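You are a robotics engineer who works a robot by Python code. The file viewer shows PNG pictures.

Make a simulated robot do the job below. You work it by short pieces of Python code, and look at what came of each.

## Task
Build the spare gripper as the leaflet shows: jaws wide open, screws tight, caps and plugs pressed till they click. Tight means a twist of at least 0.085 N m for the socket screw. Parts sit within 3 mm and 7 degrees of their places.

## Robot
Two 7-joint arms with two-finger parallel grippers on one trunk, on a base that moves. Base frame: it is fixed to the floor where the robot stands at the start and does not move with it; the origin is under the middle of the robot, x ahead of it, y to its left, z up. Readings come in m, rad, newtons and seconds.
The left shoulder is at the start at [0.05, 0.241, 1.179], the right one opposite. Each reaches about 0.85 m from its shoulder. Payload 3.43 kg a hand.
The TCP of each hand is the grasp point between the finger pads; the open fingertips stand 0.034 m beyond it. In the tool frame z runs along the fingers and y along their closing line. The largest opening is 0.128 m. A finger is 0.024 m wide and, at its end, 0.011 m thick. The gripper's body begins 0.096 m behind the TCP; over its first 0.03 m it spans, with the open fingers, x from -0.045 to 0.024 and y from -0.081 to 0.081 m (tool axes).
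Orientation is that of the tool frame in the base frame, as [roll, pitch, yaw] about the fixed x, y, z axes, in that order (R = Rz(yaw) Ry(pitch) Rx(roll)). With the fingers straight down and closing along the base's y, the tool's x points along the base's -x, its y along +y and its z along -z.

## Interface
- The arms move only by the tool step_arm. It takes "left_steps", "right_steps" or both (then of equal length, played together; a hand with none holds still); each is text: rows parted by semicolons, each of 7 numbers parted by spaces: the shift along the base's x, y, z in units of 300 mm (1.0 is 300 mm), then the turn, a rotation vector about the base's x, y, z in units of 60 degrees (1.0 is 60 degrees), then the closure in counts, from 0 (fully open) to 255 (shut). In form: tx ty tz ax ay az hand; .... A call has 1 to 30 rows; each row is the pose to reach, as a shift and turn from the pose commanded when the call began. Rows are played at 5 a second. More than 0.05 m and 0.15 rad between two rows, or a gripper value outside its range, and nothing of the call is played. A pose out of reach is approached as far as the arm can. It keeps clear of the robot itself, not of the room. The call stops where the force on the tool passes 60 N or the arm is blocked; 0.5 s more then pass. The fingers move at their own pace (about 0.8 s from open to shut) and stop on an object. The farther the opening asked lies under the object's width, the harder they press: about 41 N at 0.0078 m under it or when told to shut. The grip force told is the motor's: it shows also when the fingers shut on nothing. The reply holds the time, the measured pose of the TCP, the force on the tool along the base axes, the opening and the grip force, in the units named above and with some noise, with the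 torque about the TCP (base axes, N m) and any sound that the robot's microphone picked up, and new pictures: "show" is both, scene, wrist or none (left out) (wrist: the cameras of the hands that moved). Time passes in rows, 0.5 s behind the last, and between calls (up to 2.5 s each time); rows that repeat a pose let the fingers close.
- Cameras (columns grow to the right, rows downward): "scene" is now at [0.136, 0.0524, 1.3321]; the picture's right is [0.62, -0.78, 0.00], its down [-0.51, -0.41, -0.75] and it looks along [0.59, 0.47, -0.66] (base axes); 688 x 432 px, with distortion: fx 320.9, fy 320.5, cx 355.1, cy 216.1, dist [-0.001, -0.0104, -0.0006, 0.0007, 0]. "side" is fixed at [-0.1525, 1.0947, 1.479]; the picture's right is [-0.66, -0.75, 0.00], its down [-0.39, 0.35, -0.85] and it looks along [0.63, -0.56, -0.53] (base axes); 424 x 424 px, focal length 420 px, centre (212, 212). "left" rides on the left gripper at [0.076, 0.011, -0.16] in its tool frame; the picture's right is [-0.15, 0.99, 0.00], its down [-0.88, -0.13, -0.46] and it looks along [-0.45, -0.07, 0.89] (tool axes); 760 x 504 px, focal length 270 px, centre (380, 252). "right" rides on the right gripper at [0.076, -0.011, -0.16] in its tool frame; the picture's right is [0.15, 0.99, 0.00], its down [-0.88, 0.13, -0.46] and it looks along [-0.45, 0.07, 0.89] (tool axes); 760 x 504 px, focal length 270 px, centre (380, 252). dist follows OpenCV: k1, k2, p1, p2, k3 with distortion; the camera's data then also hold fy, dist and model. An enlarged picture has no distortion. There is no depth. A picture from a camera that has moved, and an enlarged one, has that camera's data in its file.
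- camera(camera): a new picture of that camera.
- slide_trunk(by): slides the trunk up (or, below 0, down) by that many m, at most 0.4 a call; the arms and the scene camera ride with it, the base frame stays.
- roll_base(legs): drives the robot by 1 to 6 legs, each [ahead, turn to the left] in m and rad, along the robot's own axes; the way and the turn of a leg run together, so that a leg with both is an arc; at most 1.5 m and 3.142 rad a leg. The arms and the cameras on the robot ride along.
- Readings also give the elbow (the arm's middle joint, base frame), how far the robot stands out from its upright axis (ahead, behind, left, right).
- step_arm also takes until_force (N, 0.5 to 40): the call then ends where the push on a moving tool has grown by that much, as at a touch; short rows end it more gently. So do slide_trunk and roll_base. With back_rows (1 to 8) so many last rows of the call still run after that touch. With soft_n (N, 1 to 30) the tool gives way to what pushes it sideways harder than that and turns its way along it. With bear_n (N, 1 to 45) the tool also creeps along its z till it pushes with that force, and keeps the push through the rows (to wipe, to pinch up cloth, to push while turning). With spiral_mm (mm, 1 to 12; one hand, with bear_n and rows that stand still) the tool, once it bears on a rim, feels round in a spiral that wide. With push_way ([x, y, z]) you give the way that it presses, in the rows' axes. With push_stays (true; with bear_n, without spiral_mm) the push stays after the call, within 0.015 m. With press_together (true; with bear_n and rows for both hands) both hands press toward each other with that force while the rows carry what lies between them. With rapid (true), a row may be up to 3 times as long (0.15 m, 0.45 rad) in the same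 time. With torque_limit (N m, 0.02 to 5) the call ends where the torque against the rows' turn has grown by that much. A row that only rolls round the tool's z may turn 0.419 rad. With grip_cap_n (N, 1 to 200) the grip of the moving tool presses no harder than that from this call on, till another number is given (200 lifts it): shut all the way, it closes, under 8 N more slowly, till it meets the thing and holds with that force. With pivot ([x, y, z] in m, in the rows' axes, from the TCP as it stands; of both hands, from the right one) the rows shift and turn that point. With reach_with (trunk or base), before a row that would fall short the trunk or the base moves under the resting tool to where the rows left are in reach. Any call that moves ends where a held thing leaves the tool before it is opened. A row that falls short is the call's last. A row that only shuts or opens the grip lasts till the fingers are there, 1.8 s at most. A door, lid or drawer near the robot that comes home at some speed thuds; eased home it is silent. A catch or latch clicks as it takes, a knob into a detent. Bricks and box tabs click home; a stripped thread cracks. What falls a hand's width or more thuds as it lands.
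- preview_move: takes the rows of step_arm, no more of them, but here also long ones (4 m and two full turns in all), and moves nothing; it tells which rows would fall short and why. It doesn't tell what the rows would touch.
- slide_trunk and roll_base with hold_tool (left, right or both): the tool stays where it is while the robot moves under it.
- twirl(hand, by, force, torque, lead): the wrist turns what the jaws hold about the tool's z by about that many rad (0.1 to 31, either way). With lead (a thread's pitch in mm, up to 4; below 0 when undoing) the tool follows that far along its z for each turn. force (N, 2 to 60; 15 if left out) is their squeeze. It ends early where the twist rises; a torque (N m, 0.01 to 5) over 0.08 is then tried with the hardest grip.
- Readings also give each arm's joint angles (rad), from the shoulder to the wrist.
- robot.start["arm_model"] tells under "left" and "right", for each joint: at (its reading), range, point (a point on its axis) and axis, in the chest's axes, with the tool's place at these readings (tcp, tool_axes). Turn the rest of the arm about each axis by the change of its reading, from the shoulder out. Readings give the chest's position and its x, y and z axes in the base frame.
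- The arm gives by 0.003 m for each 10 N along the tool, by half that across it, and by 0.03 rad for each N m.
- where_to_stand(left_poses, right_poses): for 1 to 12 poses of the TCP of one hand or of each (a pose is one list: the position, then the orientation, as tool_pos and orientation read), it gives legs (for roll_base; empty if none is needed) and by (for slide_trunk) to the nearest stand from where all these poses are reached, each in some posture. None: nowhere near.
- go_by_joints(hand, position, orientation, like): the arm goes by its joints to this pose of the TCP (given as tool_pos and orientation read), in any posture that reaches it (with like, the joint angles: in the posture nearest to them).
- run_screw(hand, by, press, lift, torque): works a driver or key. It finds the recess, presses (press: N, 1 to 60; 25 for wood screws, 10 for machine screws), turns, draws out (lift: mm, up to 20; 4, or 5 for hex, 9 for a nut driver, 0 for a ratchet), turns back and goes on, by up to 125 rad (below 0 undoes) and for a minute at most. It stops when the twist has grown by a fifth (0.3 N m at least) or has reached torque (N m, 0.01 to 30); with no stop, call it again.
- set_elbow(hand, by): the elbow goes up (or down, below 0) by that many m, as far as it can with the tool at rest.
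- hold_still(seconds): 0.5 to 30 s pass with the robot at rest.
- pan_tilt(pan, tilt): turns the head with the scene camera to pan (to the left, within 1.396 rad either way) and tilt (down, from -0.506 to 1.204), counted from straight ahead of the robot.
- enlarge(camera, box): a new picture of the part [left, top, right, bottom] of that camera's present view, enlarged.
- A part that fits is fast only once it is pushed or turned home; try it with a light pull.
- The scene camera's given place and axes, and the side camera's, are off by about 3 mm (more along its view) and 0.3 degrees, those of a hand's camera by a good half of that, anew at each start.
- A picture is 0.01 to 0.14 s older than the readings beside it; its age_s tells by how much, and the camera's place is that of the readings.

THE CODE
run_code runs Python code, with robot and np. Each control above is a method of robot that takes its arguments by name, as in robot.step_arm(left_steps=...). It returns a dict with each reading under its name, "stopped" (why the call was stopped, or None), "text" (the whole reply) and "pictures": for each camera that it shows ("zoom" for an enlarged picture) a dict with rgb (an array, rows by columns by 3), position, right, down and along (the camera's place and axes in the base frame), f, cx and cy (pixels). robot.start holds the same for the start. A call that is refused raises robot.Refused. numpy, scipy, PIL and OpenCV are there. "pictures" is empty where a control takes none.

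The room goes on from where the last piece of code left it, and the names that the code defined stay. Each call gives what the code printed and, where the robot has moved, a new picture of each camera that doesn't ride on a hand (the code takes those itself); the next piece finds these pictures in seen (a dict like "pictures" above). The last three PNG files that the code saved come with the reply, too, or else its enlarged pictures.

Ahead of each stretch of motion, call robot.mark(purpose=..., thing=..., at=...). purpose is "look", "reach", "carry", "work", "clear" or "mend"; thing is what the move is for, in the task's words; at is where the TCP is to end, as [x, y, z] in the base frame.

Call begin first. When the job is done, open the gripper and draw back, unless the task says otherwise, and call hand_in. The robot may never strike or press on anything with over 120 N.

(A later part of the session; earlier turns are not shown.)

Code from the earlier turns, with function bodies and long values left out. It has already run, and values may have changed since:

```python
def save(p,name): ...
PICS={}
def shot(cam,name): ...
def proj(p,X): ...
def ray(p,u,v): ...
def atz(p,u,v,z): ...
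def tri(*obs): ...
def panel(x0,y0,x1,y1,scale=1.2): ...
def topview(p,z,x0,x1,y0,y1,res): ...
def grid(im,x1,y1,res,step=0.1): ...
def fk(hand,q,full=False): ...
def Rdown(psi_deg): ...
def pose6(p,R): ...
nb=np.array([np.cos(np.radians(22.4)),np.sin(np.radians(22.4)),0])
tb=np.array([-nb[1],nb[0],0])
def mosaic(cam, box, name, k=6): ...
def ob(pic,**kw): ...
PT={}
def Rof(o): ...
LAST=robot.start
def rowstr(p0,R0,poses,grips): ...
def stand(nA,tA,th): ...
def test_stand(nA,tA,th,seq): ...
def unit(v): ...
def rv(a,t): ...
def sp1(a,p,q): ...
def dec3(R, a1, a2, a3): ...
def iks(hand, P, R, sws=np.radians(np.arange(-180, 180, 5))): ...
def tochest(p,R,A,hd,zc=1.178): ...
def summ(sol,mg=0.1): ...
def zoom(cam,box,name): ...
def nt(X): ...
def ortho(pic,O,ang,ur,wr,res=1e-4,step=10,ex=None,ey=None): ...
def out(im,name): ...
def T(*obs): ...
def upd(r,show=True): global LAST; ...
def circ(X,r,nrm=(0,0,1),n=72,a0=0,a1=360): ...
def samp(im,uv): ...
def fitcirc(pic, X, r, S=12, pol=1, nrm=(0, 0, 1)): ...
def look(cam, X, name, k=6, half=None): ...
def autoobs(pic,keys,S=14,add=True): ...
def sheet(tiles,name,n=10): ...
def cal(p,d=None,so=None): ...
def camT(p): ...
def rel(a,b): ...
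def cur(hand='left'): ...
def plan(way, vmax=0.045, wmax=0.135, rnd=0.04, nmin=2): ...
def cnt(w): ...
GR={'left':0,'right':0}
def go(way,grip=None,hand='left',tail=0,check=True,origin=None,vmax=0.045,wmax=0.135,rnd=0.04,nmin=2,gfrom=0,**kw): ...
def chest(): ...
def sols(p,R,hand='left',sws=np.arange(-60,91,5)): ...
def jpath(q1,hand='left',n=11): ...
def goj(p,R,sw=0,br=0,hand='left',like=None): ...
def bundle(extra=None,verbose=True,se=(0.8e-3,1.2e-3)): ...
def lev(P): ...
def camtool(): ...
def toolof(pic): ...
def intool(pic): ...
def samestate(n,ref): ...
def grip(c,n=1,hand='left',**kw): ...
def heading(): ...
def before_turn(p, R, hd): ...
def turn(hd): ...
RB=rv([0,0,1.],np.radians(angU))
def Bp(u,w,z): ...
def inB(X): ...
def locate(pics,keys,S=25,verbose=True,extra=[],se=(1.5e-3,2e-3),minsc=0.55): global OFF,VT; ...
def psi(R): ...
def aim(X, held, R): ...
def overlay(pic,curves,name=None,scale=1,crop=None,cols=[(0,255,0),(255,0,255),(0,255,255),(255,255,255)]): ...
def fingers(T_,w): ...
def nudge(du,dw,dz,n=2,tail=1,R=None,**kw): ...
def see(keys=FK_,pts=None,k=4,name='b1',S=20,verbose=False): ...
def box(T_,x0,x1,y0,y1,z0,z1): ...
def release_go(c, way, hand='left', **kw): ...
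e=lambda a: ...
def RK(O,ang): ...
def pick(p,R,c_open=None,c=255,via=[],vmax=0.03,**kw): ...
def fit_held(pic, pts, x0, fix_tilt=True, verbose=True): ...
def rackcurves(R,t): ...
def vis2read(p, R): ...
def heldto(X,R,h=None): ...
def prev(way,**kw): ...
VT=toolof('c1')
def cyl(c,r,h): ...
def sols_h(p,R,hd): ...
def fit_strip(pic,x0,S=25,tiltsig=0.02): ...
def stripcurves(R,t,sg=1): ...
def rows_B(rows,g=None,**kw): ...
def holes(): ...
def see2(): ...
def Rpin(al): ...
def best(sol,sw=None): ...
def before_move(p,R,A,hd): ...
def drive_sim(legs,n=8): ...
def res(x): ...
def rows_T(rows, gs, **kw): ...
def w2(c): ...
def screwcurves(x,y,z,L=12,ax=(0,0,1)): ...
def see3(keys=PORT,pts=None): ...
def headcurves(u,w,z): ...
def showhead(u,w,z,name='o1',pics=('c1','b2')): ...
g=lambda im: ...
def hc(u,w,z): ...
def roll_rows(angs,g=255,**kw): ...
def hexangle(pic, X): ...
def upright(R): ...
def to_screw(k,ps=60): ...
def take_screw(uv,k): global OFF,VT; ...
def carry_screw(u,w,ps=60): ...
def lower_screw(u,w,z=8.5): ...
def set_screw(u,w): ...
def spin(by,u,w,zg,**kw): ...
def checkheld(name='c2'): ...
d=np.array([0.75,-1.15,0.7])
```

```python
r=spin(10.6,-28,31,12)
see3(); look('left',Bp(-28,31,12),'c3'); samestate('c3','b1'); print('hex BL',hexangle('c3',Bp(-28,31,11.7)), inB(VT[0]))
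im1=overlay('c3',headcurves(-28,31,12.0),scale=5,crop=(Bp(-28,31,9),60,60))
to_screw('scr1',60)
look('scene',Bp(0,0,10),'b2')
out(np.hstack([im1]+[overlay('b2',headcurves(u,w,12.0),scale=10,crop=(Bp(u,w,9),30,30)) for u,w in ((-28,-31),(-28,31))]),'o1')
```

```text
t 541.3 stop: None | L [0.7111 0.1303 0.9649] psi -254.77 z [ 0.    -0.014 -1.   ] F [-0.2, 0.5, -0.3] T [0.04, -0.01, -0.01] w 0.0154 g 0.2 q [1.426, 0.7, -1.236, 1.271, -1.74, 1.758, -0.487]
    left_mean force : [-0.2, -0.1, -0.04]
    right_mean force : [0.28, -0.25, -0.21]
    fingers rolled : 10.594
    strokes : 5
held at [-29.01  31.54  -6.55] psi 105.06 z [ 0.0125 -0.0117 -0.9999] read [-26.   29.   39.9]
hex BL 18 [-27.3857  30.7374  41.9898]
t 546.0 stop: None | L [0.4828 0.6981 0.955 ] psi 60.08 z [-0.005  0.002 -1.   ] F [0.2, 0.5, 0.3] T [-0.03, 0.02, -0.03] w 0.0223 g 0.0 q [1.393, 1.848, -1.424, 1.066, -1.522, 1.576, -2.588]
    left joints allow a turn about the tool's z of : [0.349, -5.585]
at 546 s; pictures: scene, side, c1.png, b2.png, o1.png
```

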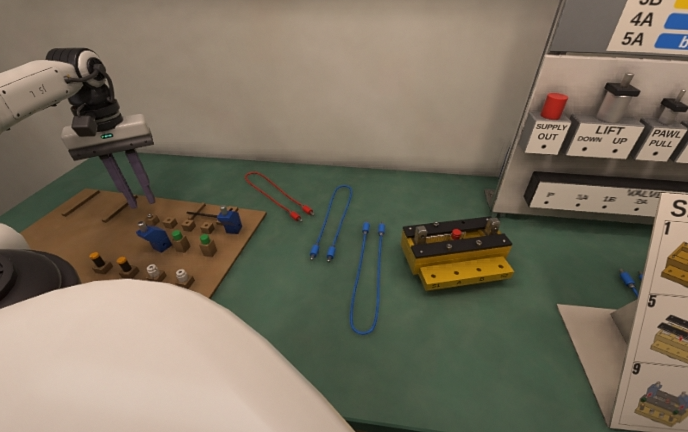

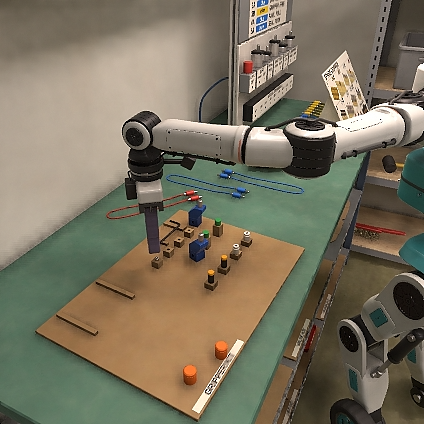

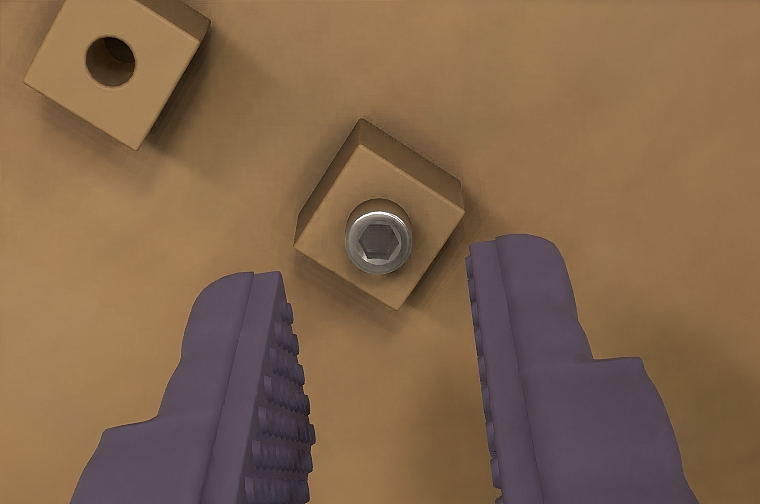

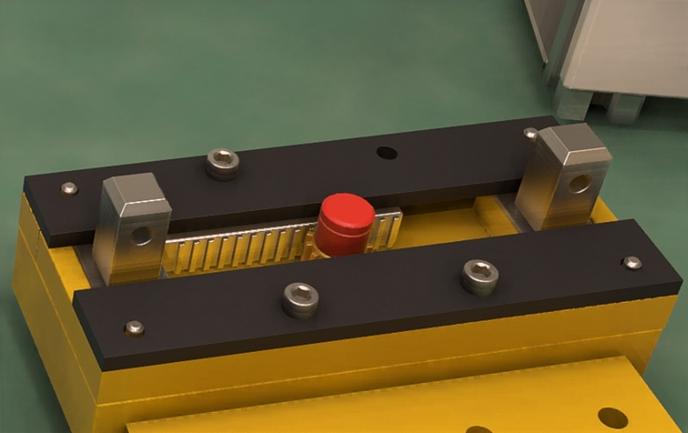

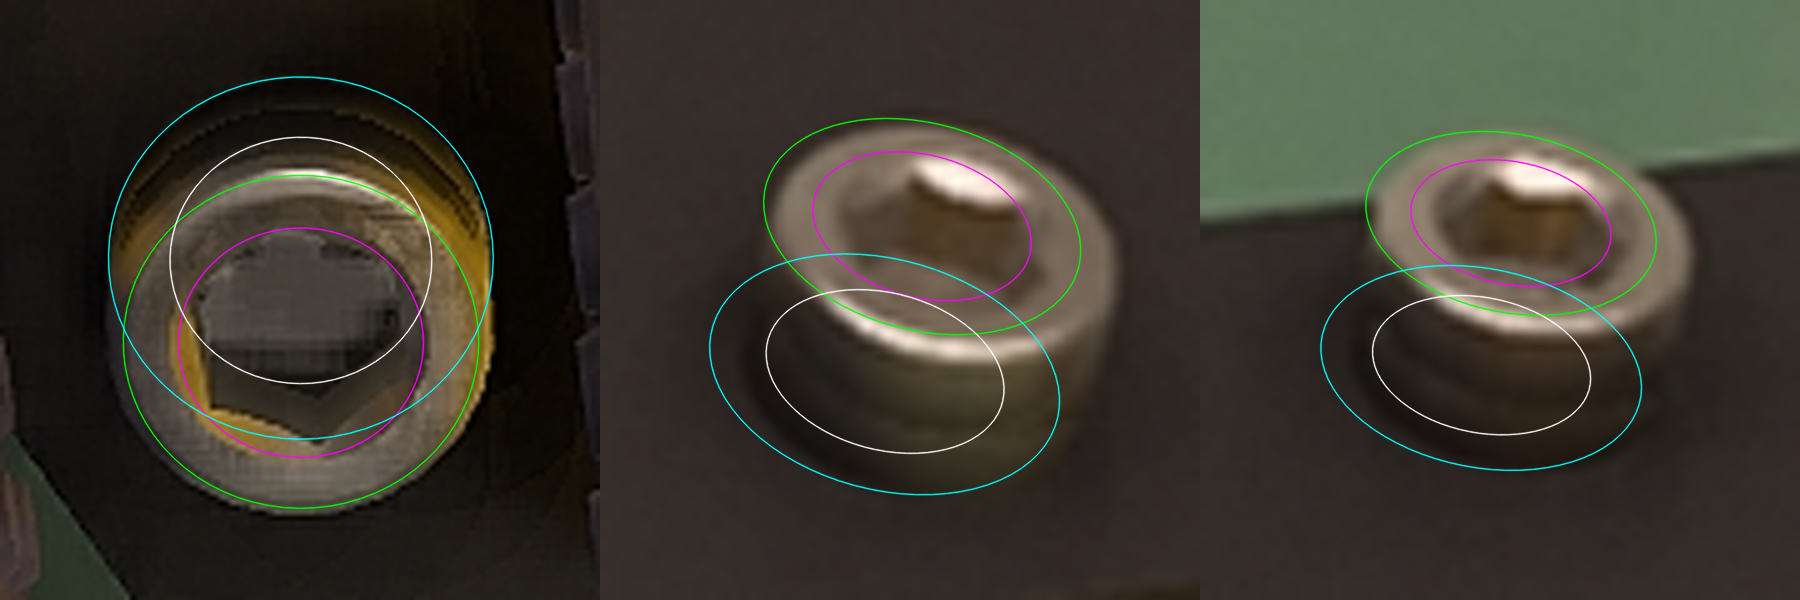

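```python
PT['h2']=PT['scr2']-[0,0,0.006]
uv,o,sc,rr,_=fitcirc('c1',PT['h2'],0.0033,25,1); print(uv,sc,rr)
locate('c1',[],extra=[('c1',PT['h2'],uv,'h2'),('c1',PT['scr1'],np.array([379,243.]),'s1')])
p,R=vis2read(PT['scr1']+[0,0,0.0298],cur()[1]); print(p)
robot.mark(purpose='reach',thing='socket screw',at=[float(v) for v in p])
pick(p,R,vmax=0.015); checkheld()
uv,o,sc,rr,_=fitcirc('c2',PT['h2'],0.0033,25,1); print(uv,sc,rr)
```

```text
[110.4744  61.9908] 0.8339273929595947 0.003485626197863746
locate left ['h2', 's1'] rms 0.15 max 0.20 E [-0.1  1.3  0.7 -0.5  0.3 -1.9]
  tool [0.482  0.699  0.9552] inB [-609.05  218.7    30.19] psi 60.02 z [-0.0051  0.0013 -1.    ] OFF [ 0.8 -0.9 -0.2]
[0.4814 0.6944 0.9207]
t 547.9 stop: None | L [0.4805 0.6915 0.9204] psi 60.02 z [-0.007  0.005 -1.   ] F [0.0, -0.3, 0.0] T [0.0, -0.02, 0.02] w 0.0086 g 41.2 q [1.377, 1.864, -1.539, 1.115, -1.457, 1.461, -2.564]
    left_mean force : [-0.09, -0.22, -0.29]
    right_mean force : [-0.17, 0.44, -0.25]
    left joints allow a turn about the tool's z of : [0.349, -5.585]
[104.5982  70.0482] 0.7948111891746521 0.00347090127440141
at 548 s; pictures: scene, side, c2.png, o1.png
```

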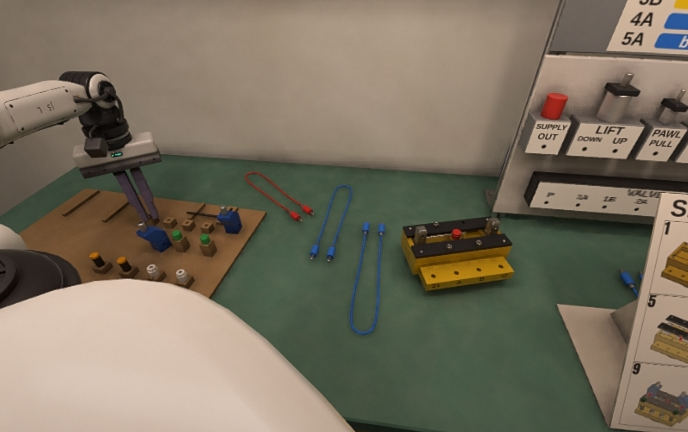

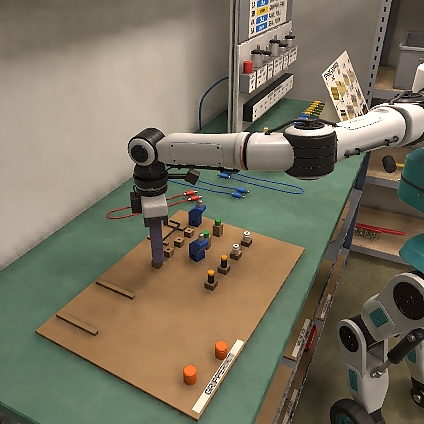

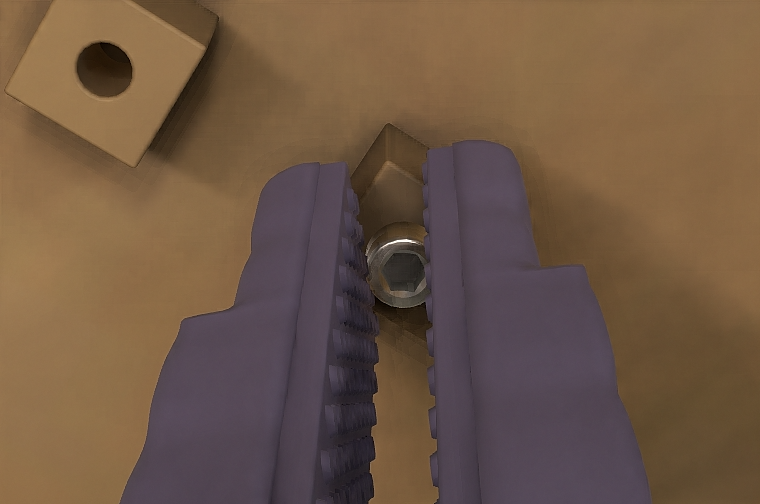

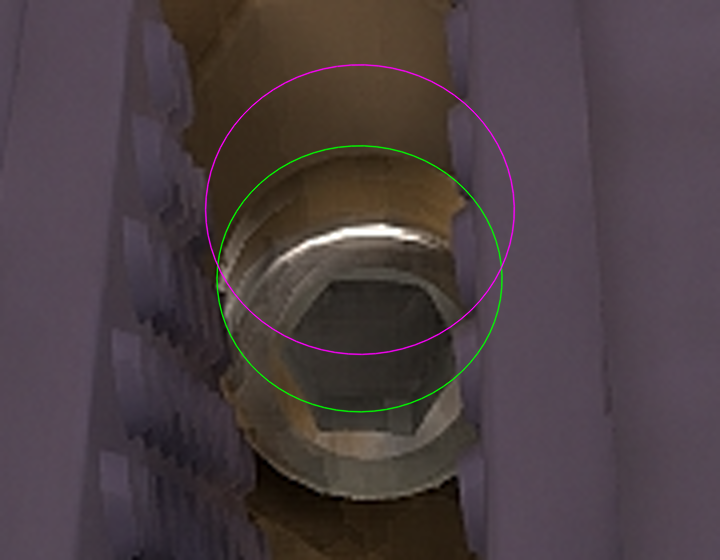

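```python
p=intool('c2'); c=proj(p,np.array([0,0,0.03])); hh=atz(p,c[0]+3.5,c[1]+19.3,0.0302); print(hh)
held=np.array([hh[0],hh[1],0.0462])
o=RB.T@Rdown(60)@held*1000
carry_screw(27.9-o[0],30.8-o[1])
look('left',Bp(27.9,30.7,6),'c1'); samestate('c1','b1')
out(overlay('c1',[circ(Bp(27.9,30.7,6),0.0034,a1=359.9)]+[VT[0]+c@VT[1].T for c in screwcurves(hh[0]*1000,hh[1]*1000,30.2,L=10)],scale=4,crop=(Bp(27.9,30.7,16),90,90)),'o1')
print(LAST['left_joint angles'], nt(cur()[0]))
```

```text
[-0.0027  0.      0.0302]
t 552.1 stop: None | L [0.7477 0.0874 0.9951] psi 60.25 z [ 0.006  0.003 -1.   ] F [0.1, -0.1, -0.3] T [-0.02, 0.01, 0.04] w 0.0086 g 41.0 q [1.564, 0.483, -1.339, 0.951, -1.716, 1.749, -1.356]
    left joints allow a turn about the tool's z of : [1.571, -4.363]
held at [28.63 31.93 25.61] psi 59.98 z [ 0.0036  0.0026 -1.    ] read [30.4 29.5 70.1]
[1.564, 0.483, -1.339, 0.951, -1.716, 1.749, -1.356] [ 0.725 -0.204  0.995]
at 552 s; pictures: scene, side, b1.png, c1.png, o1.png
```

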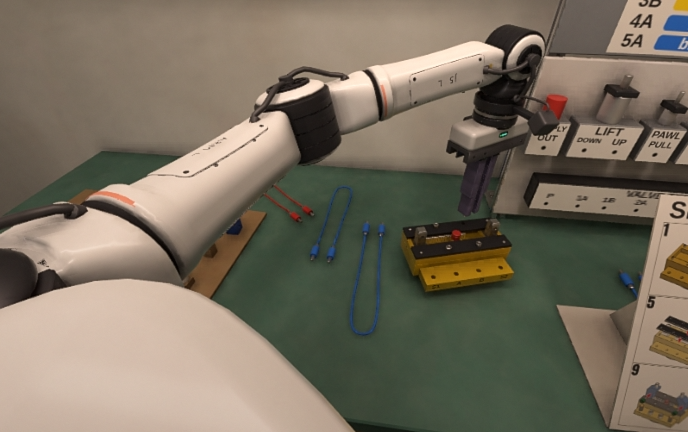

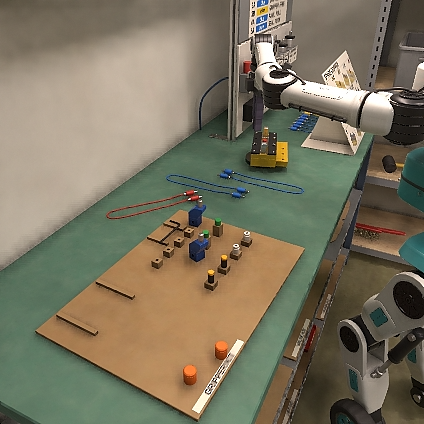

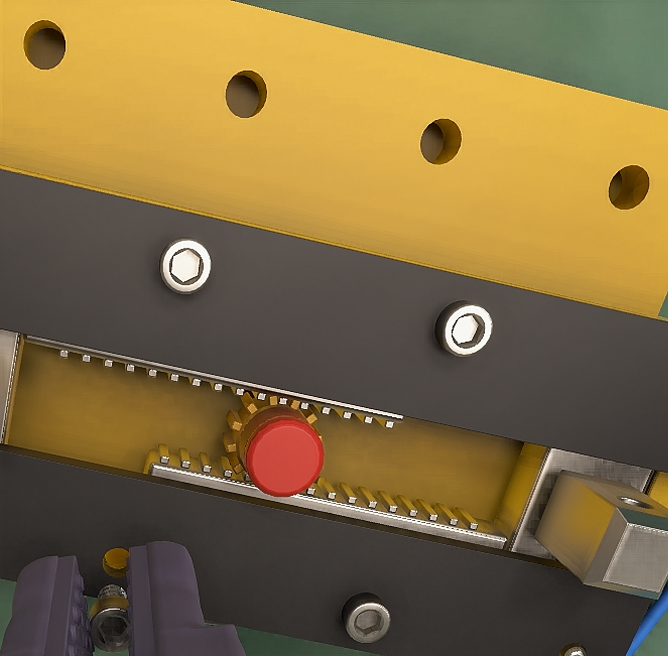

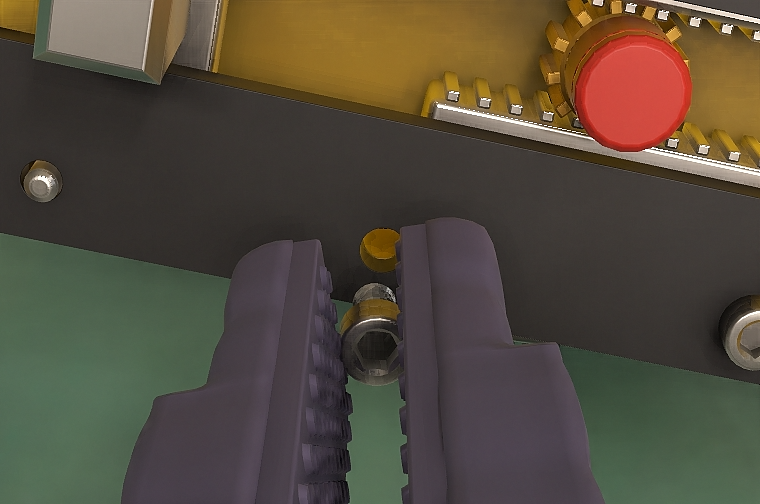

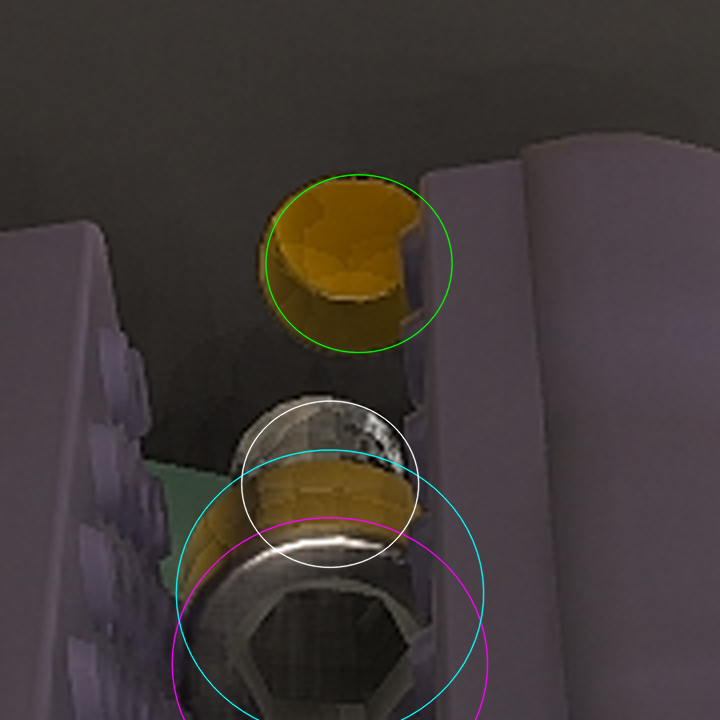

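```python
Xv=0.80*nb-0.31*tb+[0,0,1.11]
look('scene',Xv-0.04*nb,'v1',k=4); look('side',Xv-0.04*nb,'v2',k=4)
PICS['v3']=robot.camera(camera='left')['pictures']['left']; PICS['v3']['cam']='left'; save(PICS['v3'],'v3.png')
```

```text
at 552 s; pictures: v1.png, v2.png, v3.png
```

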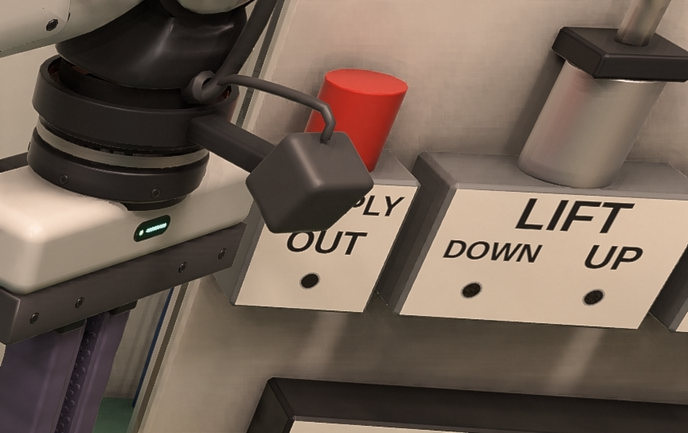

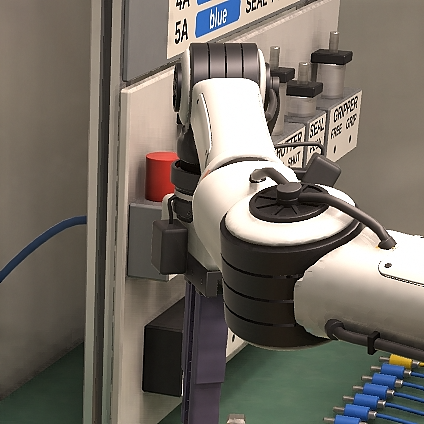

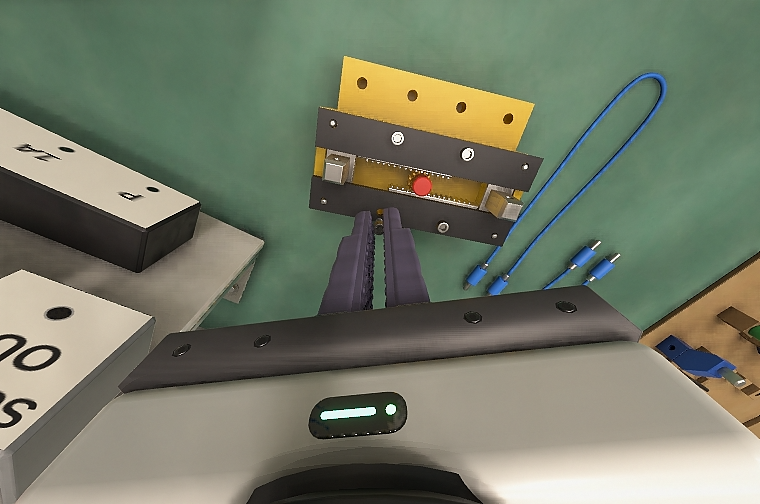

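```python
for nm,o in dict(bl=[('v1',234,303),('v3',155,317)],br=[('v1',362,312),('v3',22,270)],knob=[('v1',366,80),('v2',163,156)],cube=[('v1',310,183),('v2',322,172)]).items():
    X=T(*o); X=X[0] if isinstance(X,tuple) else X; print(nm,nt(X), 'tool',(cur()[1].T@(X-cur()[0])).round(3))
print('corner top right', nt(tri_plane) if 0 else None)
p=cal('v1'); d=ray(p,417,187); s=(0.787-p['position']@nb)/(d@nb); print(nt(p['position']+s*d))
```

```text
bl [ 0.779 -0.288  1.06 ] tool [ 0.008 -0.1   -0.064]
br [ 0.794 -0.351  1.05 ] tool [ 0.036 -0.159 -0.055]
knob [ 0.814 -0.324  1.149] tool [ 0.002 -0.15  -0.154]
cube [ 0.65  -0.245  1.168] tool [ 0.083  0.013 -0.173]
corner top right None
[ 0.787 -0.349  1.114]
at 552 s; pictures: none, as the robot has not moved
```

```python
see3()
lower_screw(27.9,30.8,9)
h=inB(VT[0]+VT[1]@held)
if np.hypot(h[0]-27.9,h[1]-30.8)<2.3: set_screw(27.9+0.15*(h[0]-27.9),30.8+0.15*(h[1]-30.8))
print(inB(VT[0]))
```

```text
held at [28.62 31.93 25.6 ] psi 59.99 z [ 0.0036  0.0026 -1.    ] read [30.4 29.5 70.1]
t 552.8 stop: None | L [0.7463 0.0872 0.9785] psi 60.25 z [ 0.006  0.003 -1.   ] F [0.6, -1.0, 0.8] T [0.03, 0.01, -0.02] w 0.0086 g 41.4 q [1.534, 0.494, -1.344, 0.97, -1.723, 1.723, -1.346]
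    left joints allow a turn about the tool's z of : [1.571, -4.363]
held at [28.16 30.71  9.45] psi 60.00 z [ 0.002   0.0028 -1.    ] read [29.7 28.3 53.5]
[-0.2205  0.0753 -9.4465]
t 554.5 stop: stopped in row 6 (left hand): the force on the tool changed by as much as was asked; the commanded pose now lies on the row's line, as far along as the tool got | L [0.7455 0.0866 0.9691] psi 60.14 z [ 0.008 -0.001 -1.   ] F [0.7, -1.0, 0.4] T [0.0, -0.01, 0.0] w 0.0085 g 40.9 q [1.52, 0.499, -1.346, 0.984, -1.724, 1.707, -1.34]
    left joints allow a turn about the tool's z of : [1.571, -4.363]
    stopped in row 6 (left hand) : the force on the tool changed by as much as was asked; the commanded pose now lies on the row's line, as far along as the tool got
held at [28.36 29.65  1.74] psi 59.92 z [ 0.0061  0.0028 -1.    ] read [29.6 27.3 44.1]
[29.0553 26.9503 47.9367]
at 554 s; pictures: scene, side, b1.png
```

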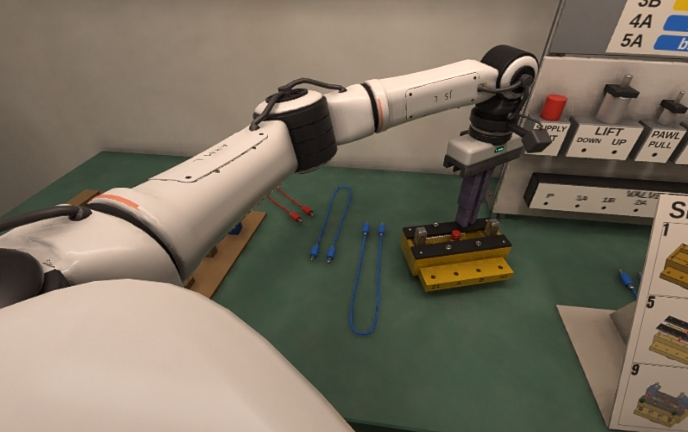

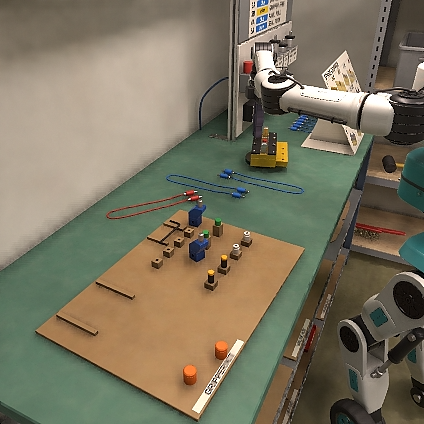

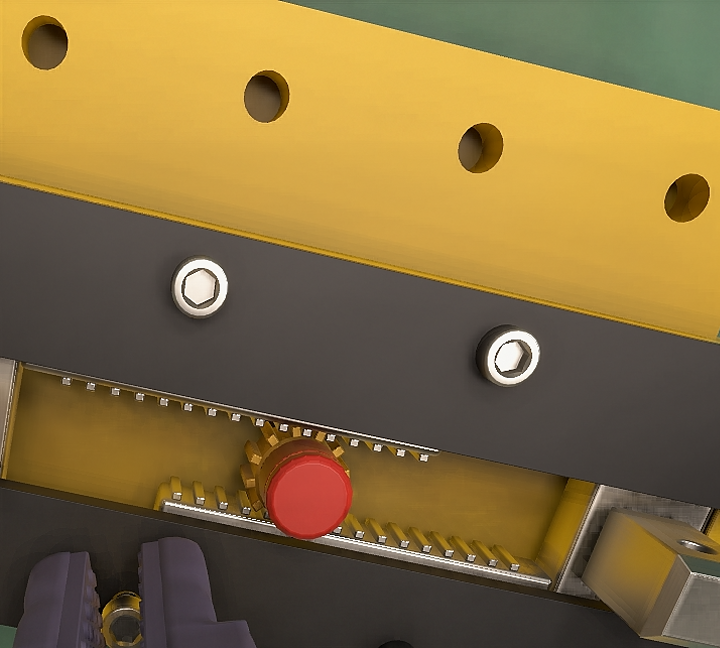

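```python
d=np.array([28,31,46.6])-inB(VT[0]); d[:2]*=0.85; print(d)
robot.mark(purpose='work',thing='socket screw',at=[float(v) for v in cur()[0]+RB@d/1000])
rows_B([(0,0,0),d,d],g=cnt(0.016)); see3(); print(inB(VT[0]))
look('left',Bp(28,31,12),'c1'); samestate('c1','b1'); look('scene',Bp(0,0,10),'b2')
showhead(28,31,16.5)
```

```text
[-0.897   3.4423 -1.3367]
t 555.5 stop: None | L [0.746  0.0902 0.971 ] psi 60.14 z [ 0.008 -0.001 -1.   ] F [0.7, -0.1, 0.2] T [-0.03, -0.02, -0.01] w 0.0159 g 0.1 q [1.518, 0.501, -1.347, 0.977, -1.726, 1.703, -1.349]
    left joints allow a turn about the tool's z of : [1.571, -4.363]
held at [27.22 32.82  0.69] psi 59.92 z [ 0.0054  0.0042 -1.    ] read [27.2 30.  46. ]
[27.9547 30.0629 46.8833]
at 555 s; pictures: scene, side, c1.png, b2.png, o1.png
```

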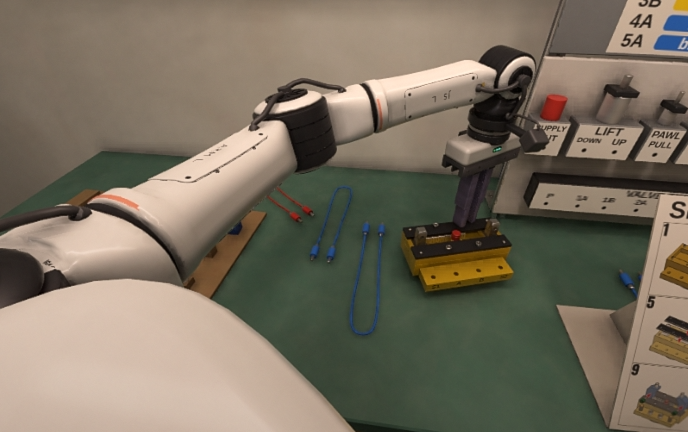

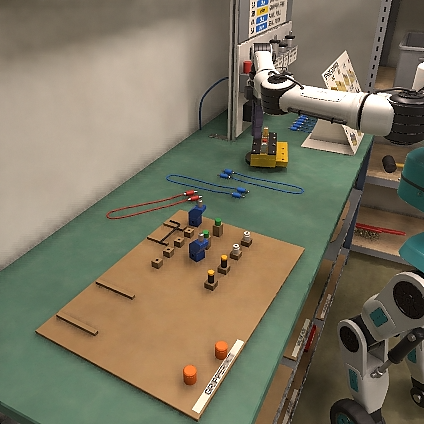

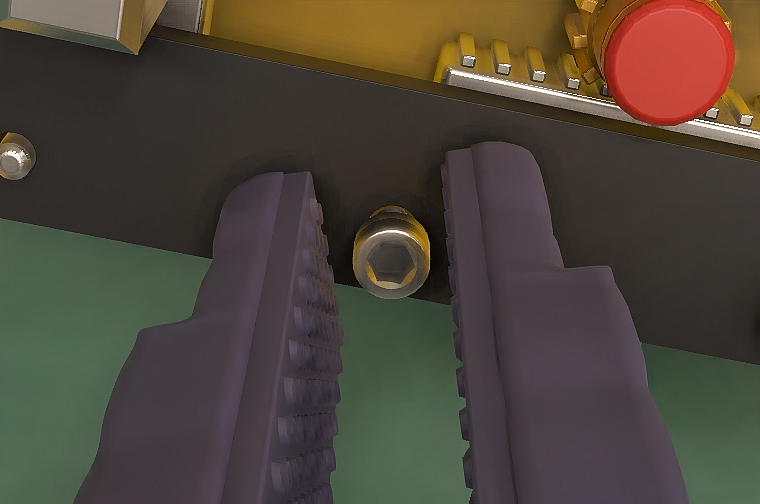

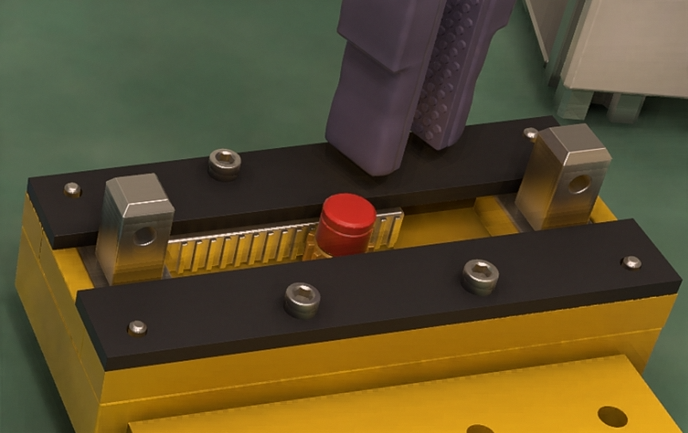

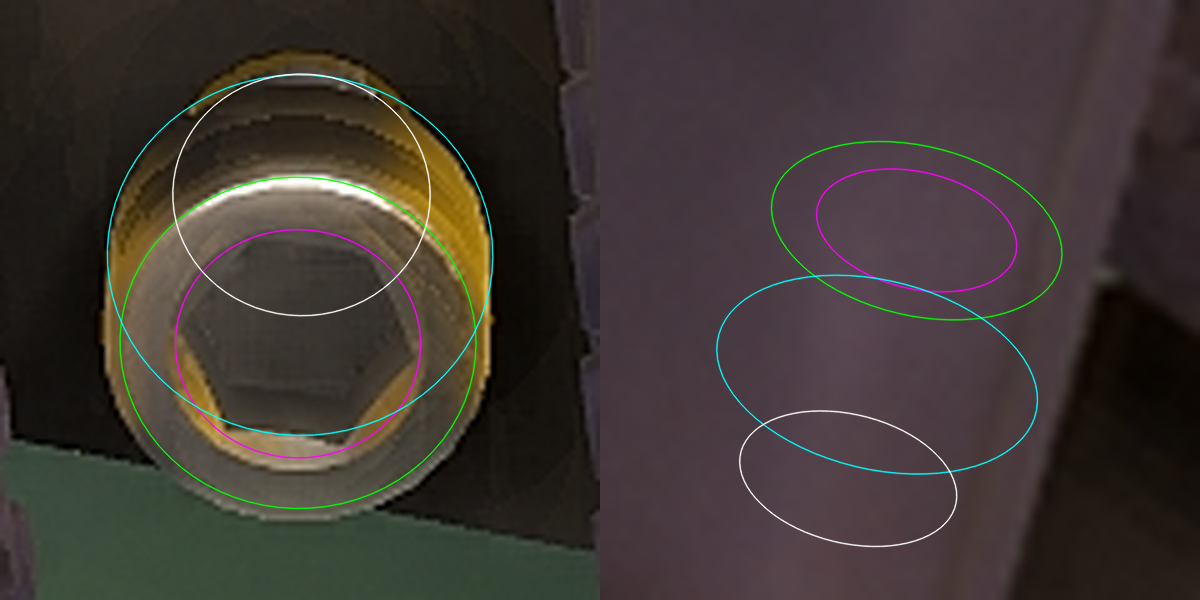

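```python
r=spin(20,28,31,13.5)
see3(); look('left',Bp(28,31,12),'c1'); samestate('c1','b1'); look('scene',Bp(0,0,10),'b2'); print(inB(VT[0]))
showhead(28,31,13.4)
```

```text
t 620.4 stop: None | L [0.7487 0.0897 0.9683] psi -7.08 z [-0.01   0.002 -1.   ] F [0.0, 0.5, 0.1] T [0.04, -0.01, -0.03] w 0.0165 g 0.1 q [1.555, 0.494, -1.431, 0.946, -1.656, 1.677, -2.536]
    left_mean force : [0.14, 0.06, -0.09]
    right_mean force : [0.19, 0.14, 0.12]
    fingers rolled : 20.001
    strokes : 7
held at [28.97 32.36 -2.27] psi -7.32 z [-0.0089 -0.0076 -0.9999] read [29.3 31.8 43.3]
[27.3919 30.8086 43.958 ]
at 620 s; pictures: scene, side, c1.png, b2.png, o1.png
```

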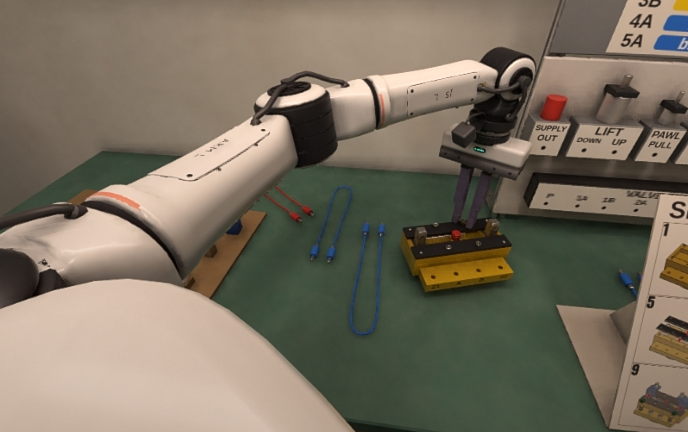

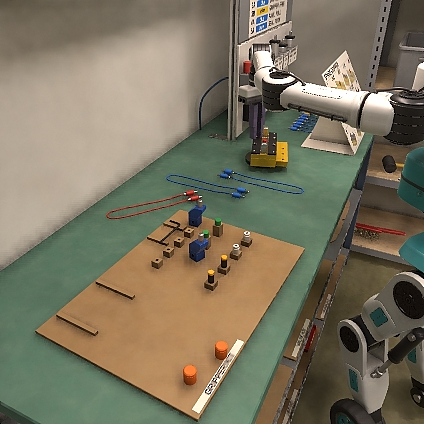

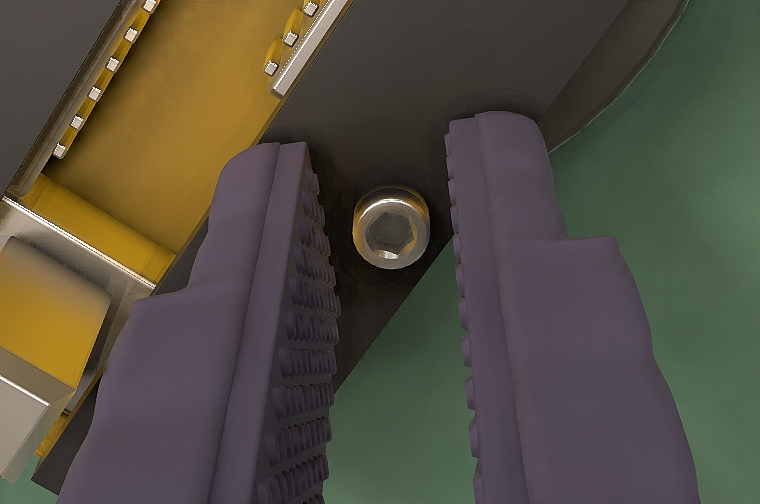

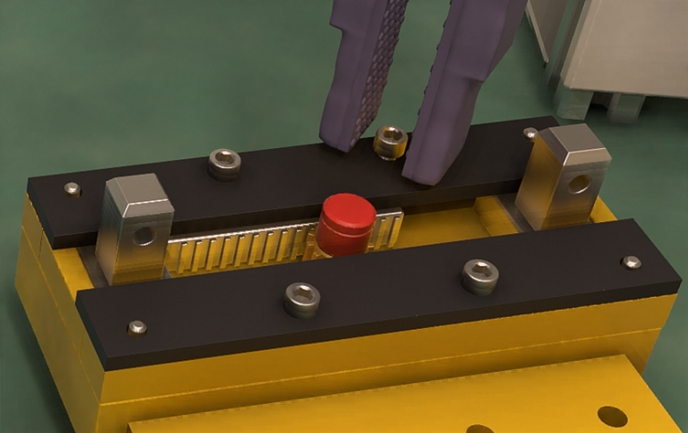

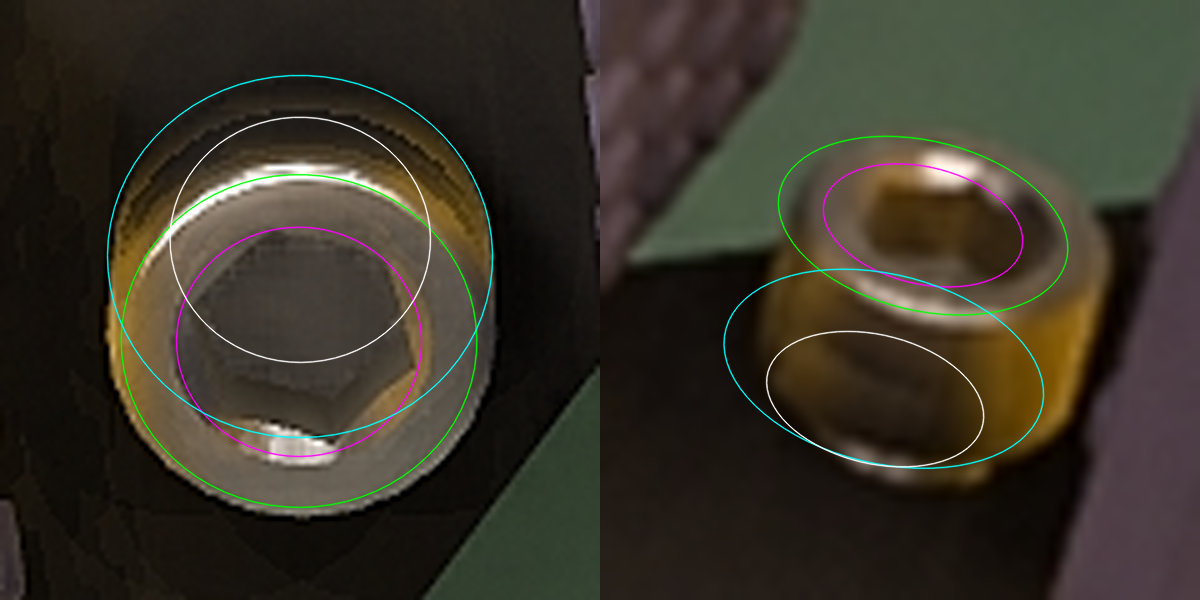

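```python
robot.mark(purpose='work',thing='socket screw',at=[float(v) for v in cur()[0]-[0,0,0.0015]])
r=upd(robot.twirl(hand='left',by=12.5,force=40,torque=0.12,lead=0.7)); GR['left']=cnt(r['left_width'])
print(r['text'][-700:])
see3(); look('left',Bp(28,31,12),'c1'); samestate('c1','b1'); look('scene',Bp(0,0,10),'b2'); print(inB(VT[0]), hexangle('c1',Bp(28,31,11.7)))
showhead(28,31,12)
```

```text
t 672.5 stop: the twist at the wrist rose to the torque asked for | L [0.7478 0.0899 0.9642] psi -254.88 z [-0.007  0.013 -1.   ] F [0.6, -0.1, -0.5] T [0.0, 0.0, -0.03] w 0.0154 g 0.0 q [1.543, 0.483, -1.412, 0.937, -1.681, 1.689, -0.578]
    left_mean force : [0.16, -0.15, -0.15]
    right_mean force : [0.0, -0.13, 0.06]
    fingers rolled : 11.24
    strokes : 6
l_pos: [0.2508, -0.3382, 1.0878]
right_orientation: [-3.14, 0.0, 2.859]
right_force: [-0.4, -0.3, 0.2]
right_mean force: [0.0, -0.13, 0.06]
right_torque: [0.03, -0.01, -0.01]
right_width: 0.128
right_grip_force: 0.0
right_joint angles: [2.025, 1.36, -1.379, 2.419, -1.009, 1.899, -1.977]
right_elbow: [0.0582, -0.5427, 1.2159]
trunk travel left (down, up): [-0.348, 0.053]
robot x, y, heading: [0.0915, 0.0111, -0.281]
stands out: [0.678, 0.28, 0.432, 0.602]
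chest position: [0.0912, 0.0095, 1.177]
chest axes: [[0.9604, -0.2787, 0.0], [0.2787, 0.9604, 0.0], [0.0, 0.0, 1.0]]
head pan, tilt: [0.801, 0.681]
fingers rolled: 11.24
strokes: 6
stopped: the twist at the wrist rose to the torque asked for
held at [25.47 31.85 -4.05] psi 104.91 z [-0.0125 -0.0015 -0.9999] read [28.6 31.2 39.2]
[28.5575 30.7978 42.1184] 33
at 673 s; pictures: scene, side, c1.png, b2.png, o1.png
```

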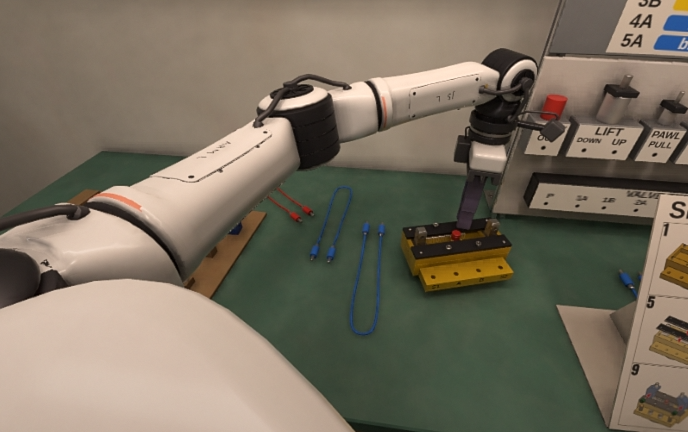

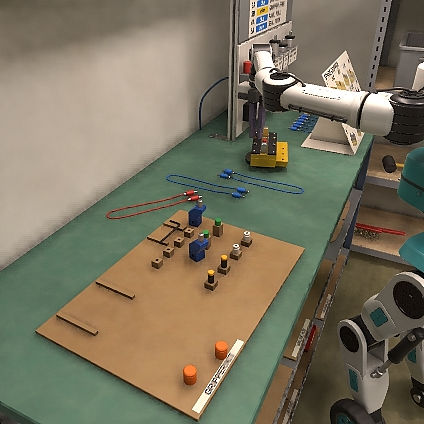

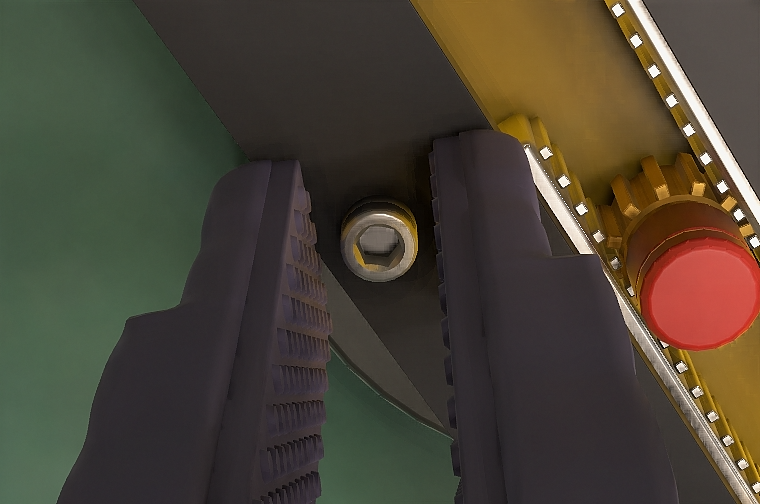

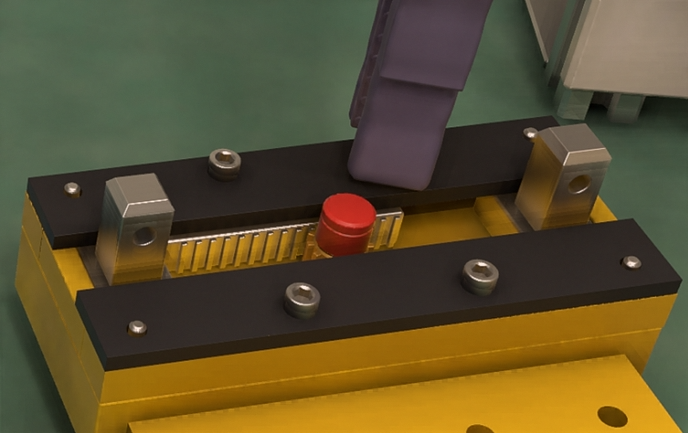

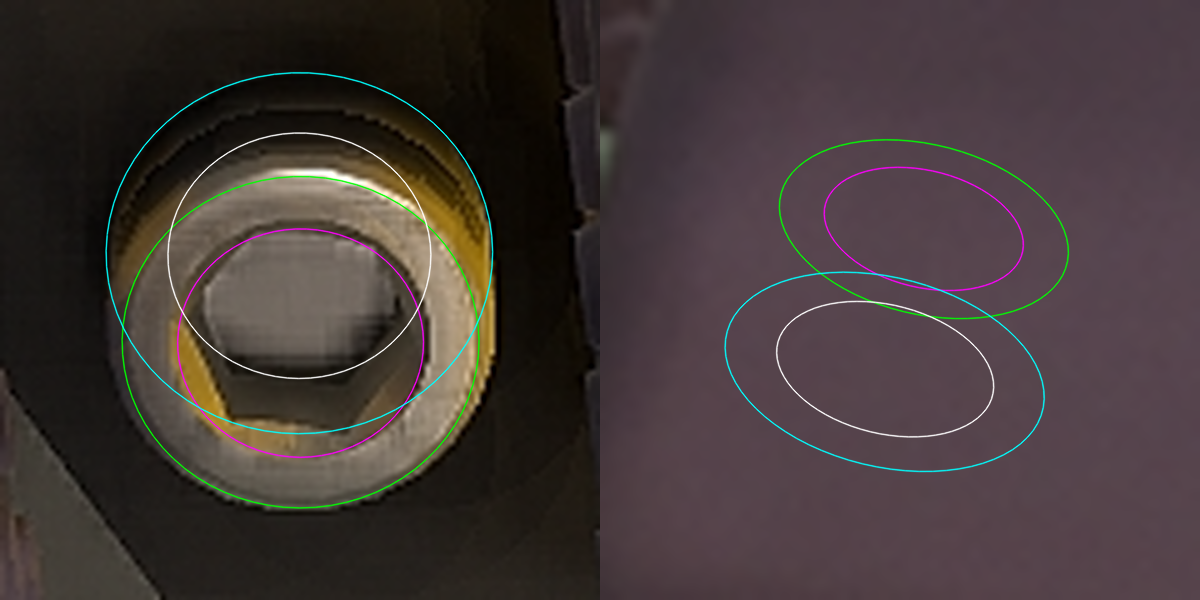

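```python
robot.mark(purpose='work',thing='socket screw',at=[float(v) for v in cur()[0]])
r=upd(robot.twirl(hand='left',by=1.2,force=41,torque=0.16,lead=0.3)); GR['left']=cnt(r['left_width'])
see3(); look('left',Bp(28,31,12),'c1'); samestate('c1','b1'); print(inB(VT[0]), hexangle('c1',Bp(28,31,11.7)))
```

```text
t 679.3 stop: None | L [0.7481 0.0901 0.9643] psi 36.53 z [-0.007  0.009 -1.   ] F [-0.1, -0.3, 0.7] T [0.01, -0.02, -0.01] w 0.0155 g 0.0 q [1.553, 0.487, -1.435, 0.939, -1.662, 1.677, -1.775]
    left_mean force : [-0.04, 0.31, -0.07]
    right_mean force : [-0.27, 0.01, 0.27]
    fingers rolled : 1.204
    strokes : 2
held at [27.75 33.71 -3.59] psi 36.31 z [-0.0124 -0.0009 -0.9999] read [28.6 31.6 39.3]
[28.1992 31.0034 42.6135] 28
at 679 s; pictures: scene, side, b1.png, c1.png
```

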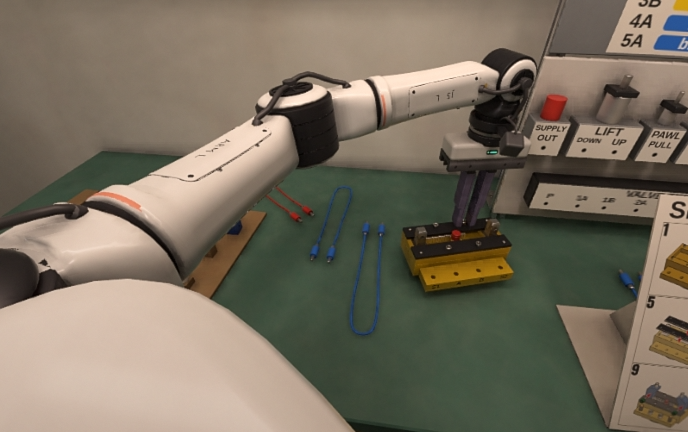

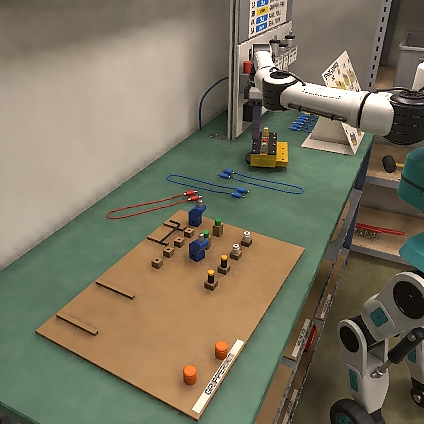

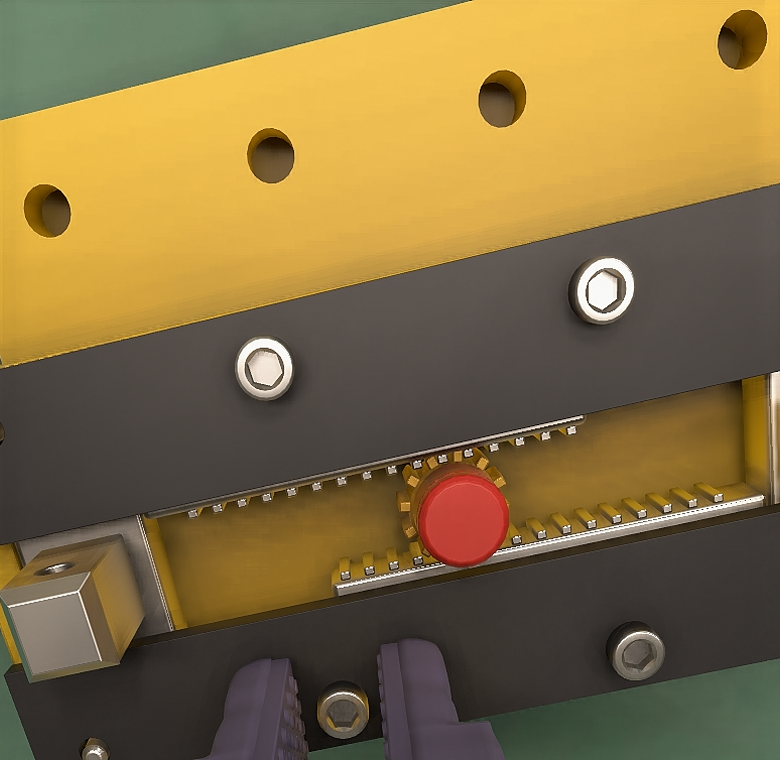

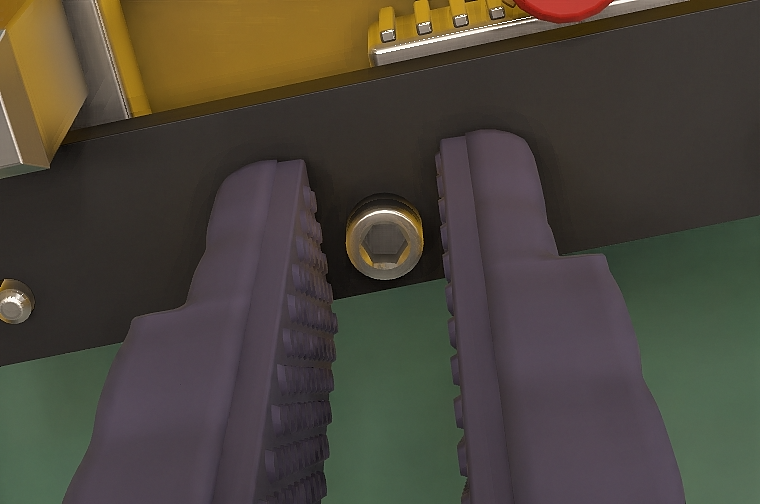

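```python
def hop(u,w,ps,zt=42.4,lift=16):
    R=Rdown(ps); p,Rr=vis2read(Bp(u,w,zt),R); p0=cur()[0]
    robot.mark(purpose='reach',thing='socket screw',at=[float(v) for v in p])
    go([(p0+[0,0,lift/1000],None),(p+[0,0,lift/1000],Rr),(p+[0,0,0.002],Rr)],grip=cnt(0.018),rnd=0.008,vmax=0.025,tail=2)
    see3(); print('tool',inB(VT[0]))
hop(-28,31,90)
look('left',Bp(-28,31,12),'c1'); samestate('c1','b1'); print(hexangle('c1',Bp(-28,31,11.7)))
```

```text
t 681.8 stop: None | L [0.7112 0.1327 0.9671] psi -269.95 z [-0.008  0.001 -1.   ] F [-0.2, 0.5, 0.5] T [-0.04, 0.03, 0.06] w 0.0178 g 0.1 q [1.52, 0.71, -1.396, 1.265, -1.646, 1.702, -0.738]
    left_mean force : [0.27, 0.1, 0.3]
    right_mean force : [0.14, 0.08, 0.37]
    left joints allow a turn about the tool's z of : [2.269, -3.665]
held at [-30.93  31.44  -1.39] psi 89.88 z [-0.0054 -0.0054 -1.    ] read [-27.8  30.6  42.1]
tool [-28.5537  29.9613  44.8051]
17
at 682 s; pictures: scene, side, b1.png, c1.png
```

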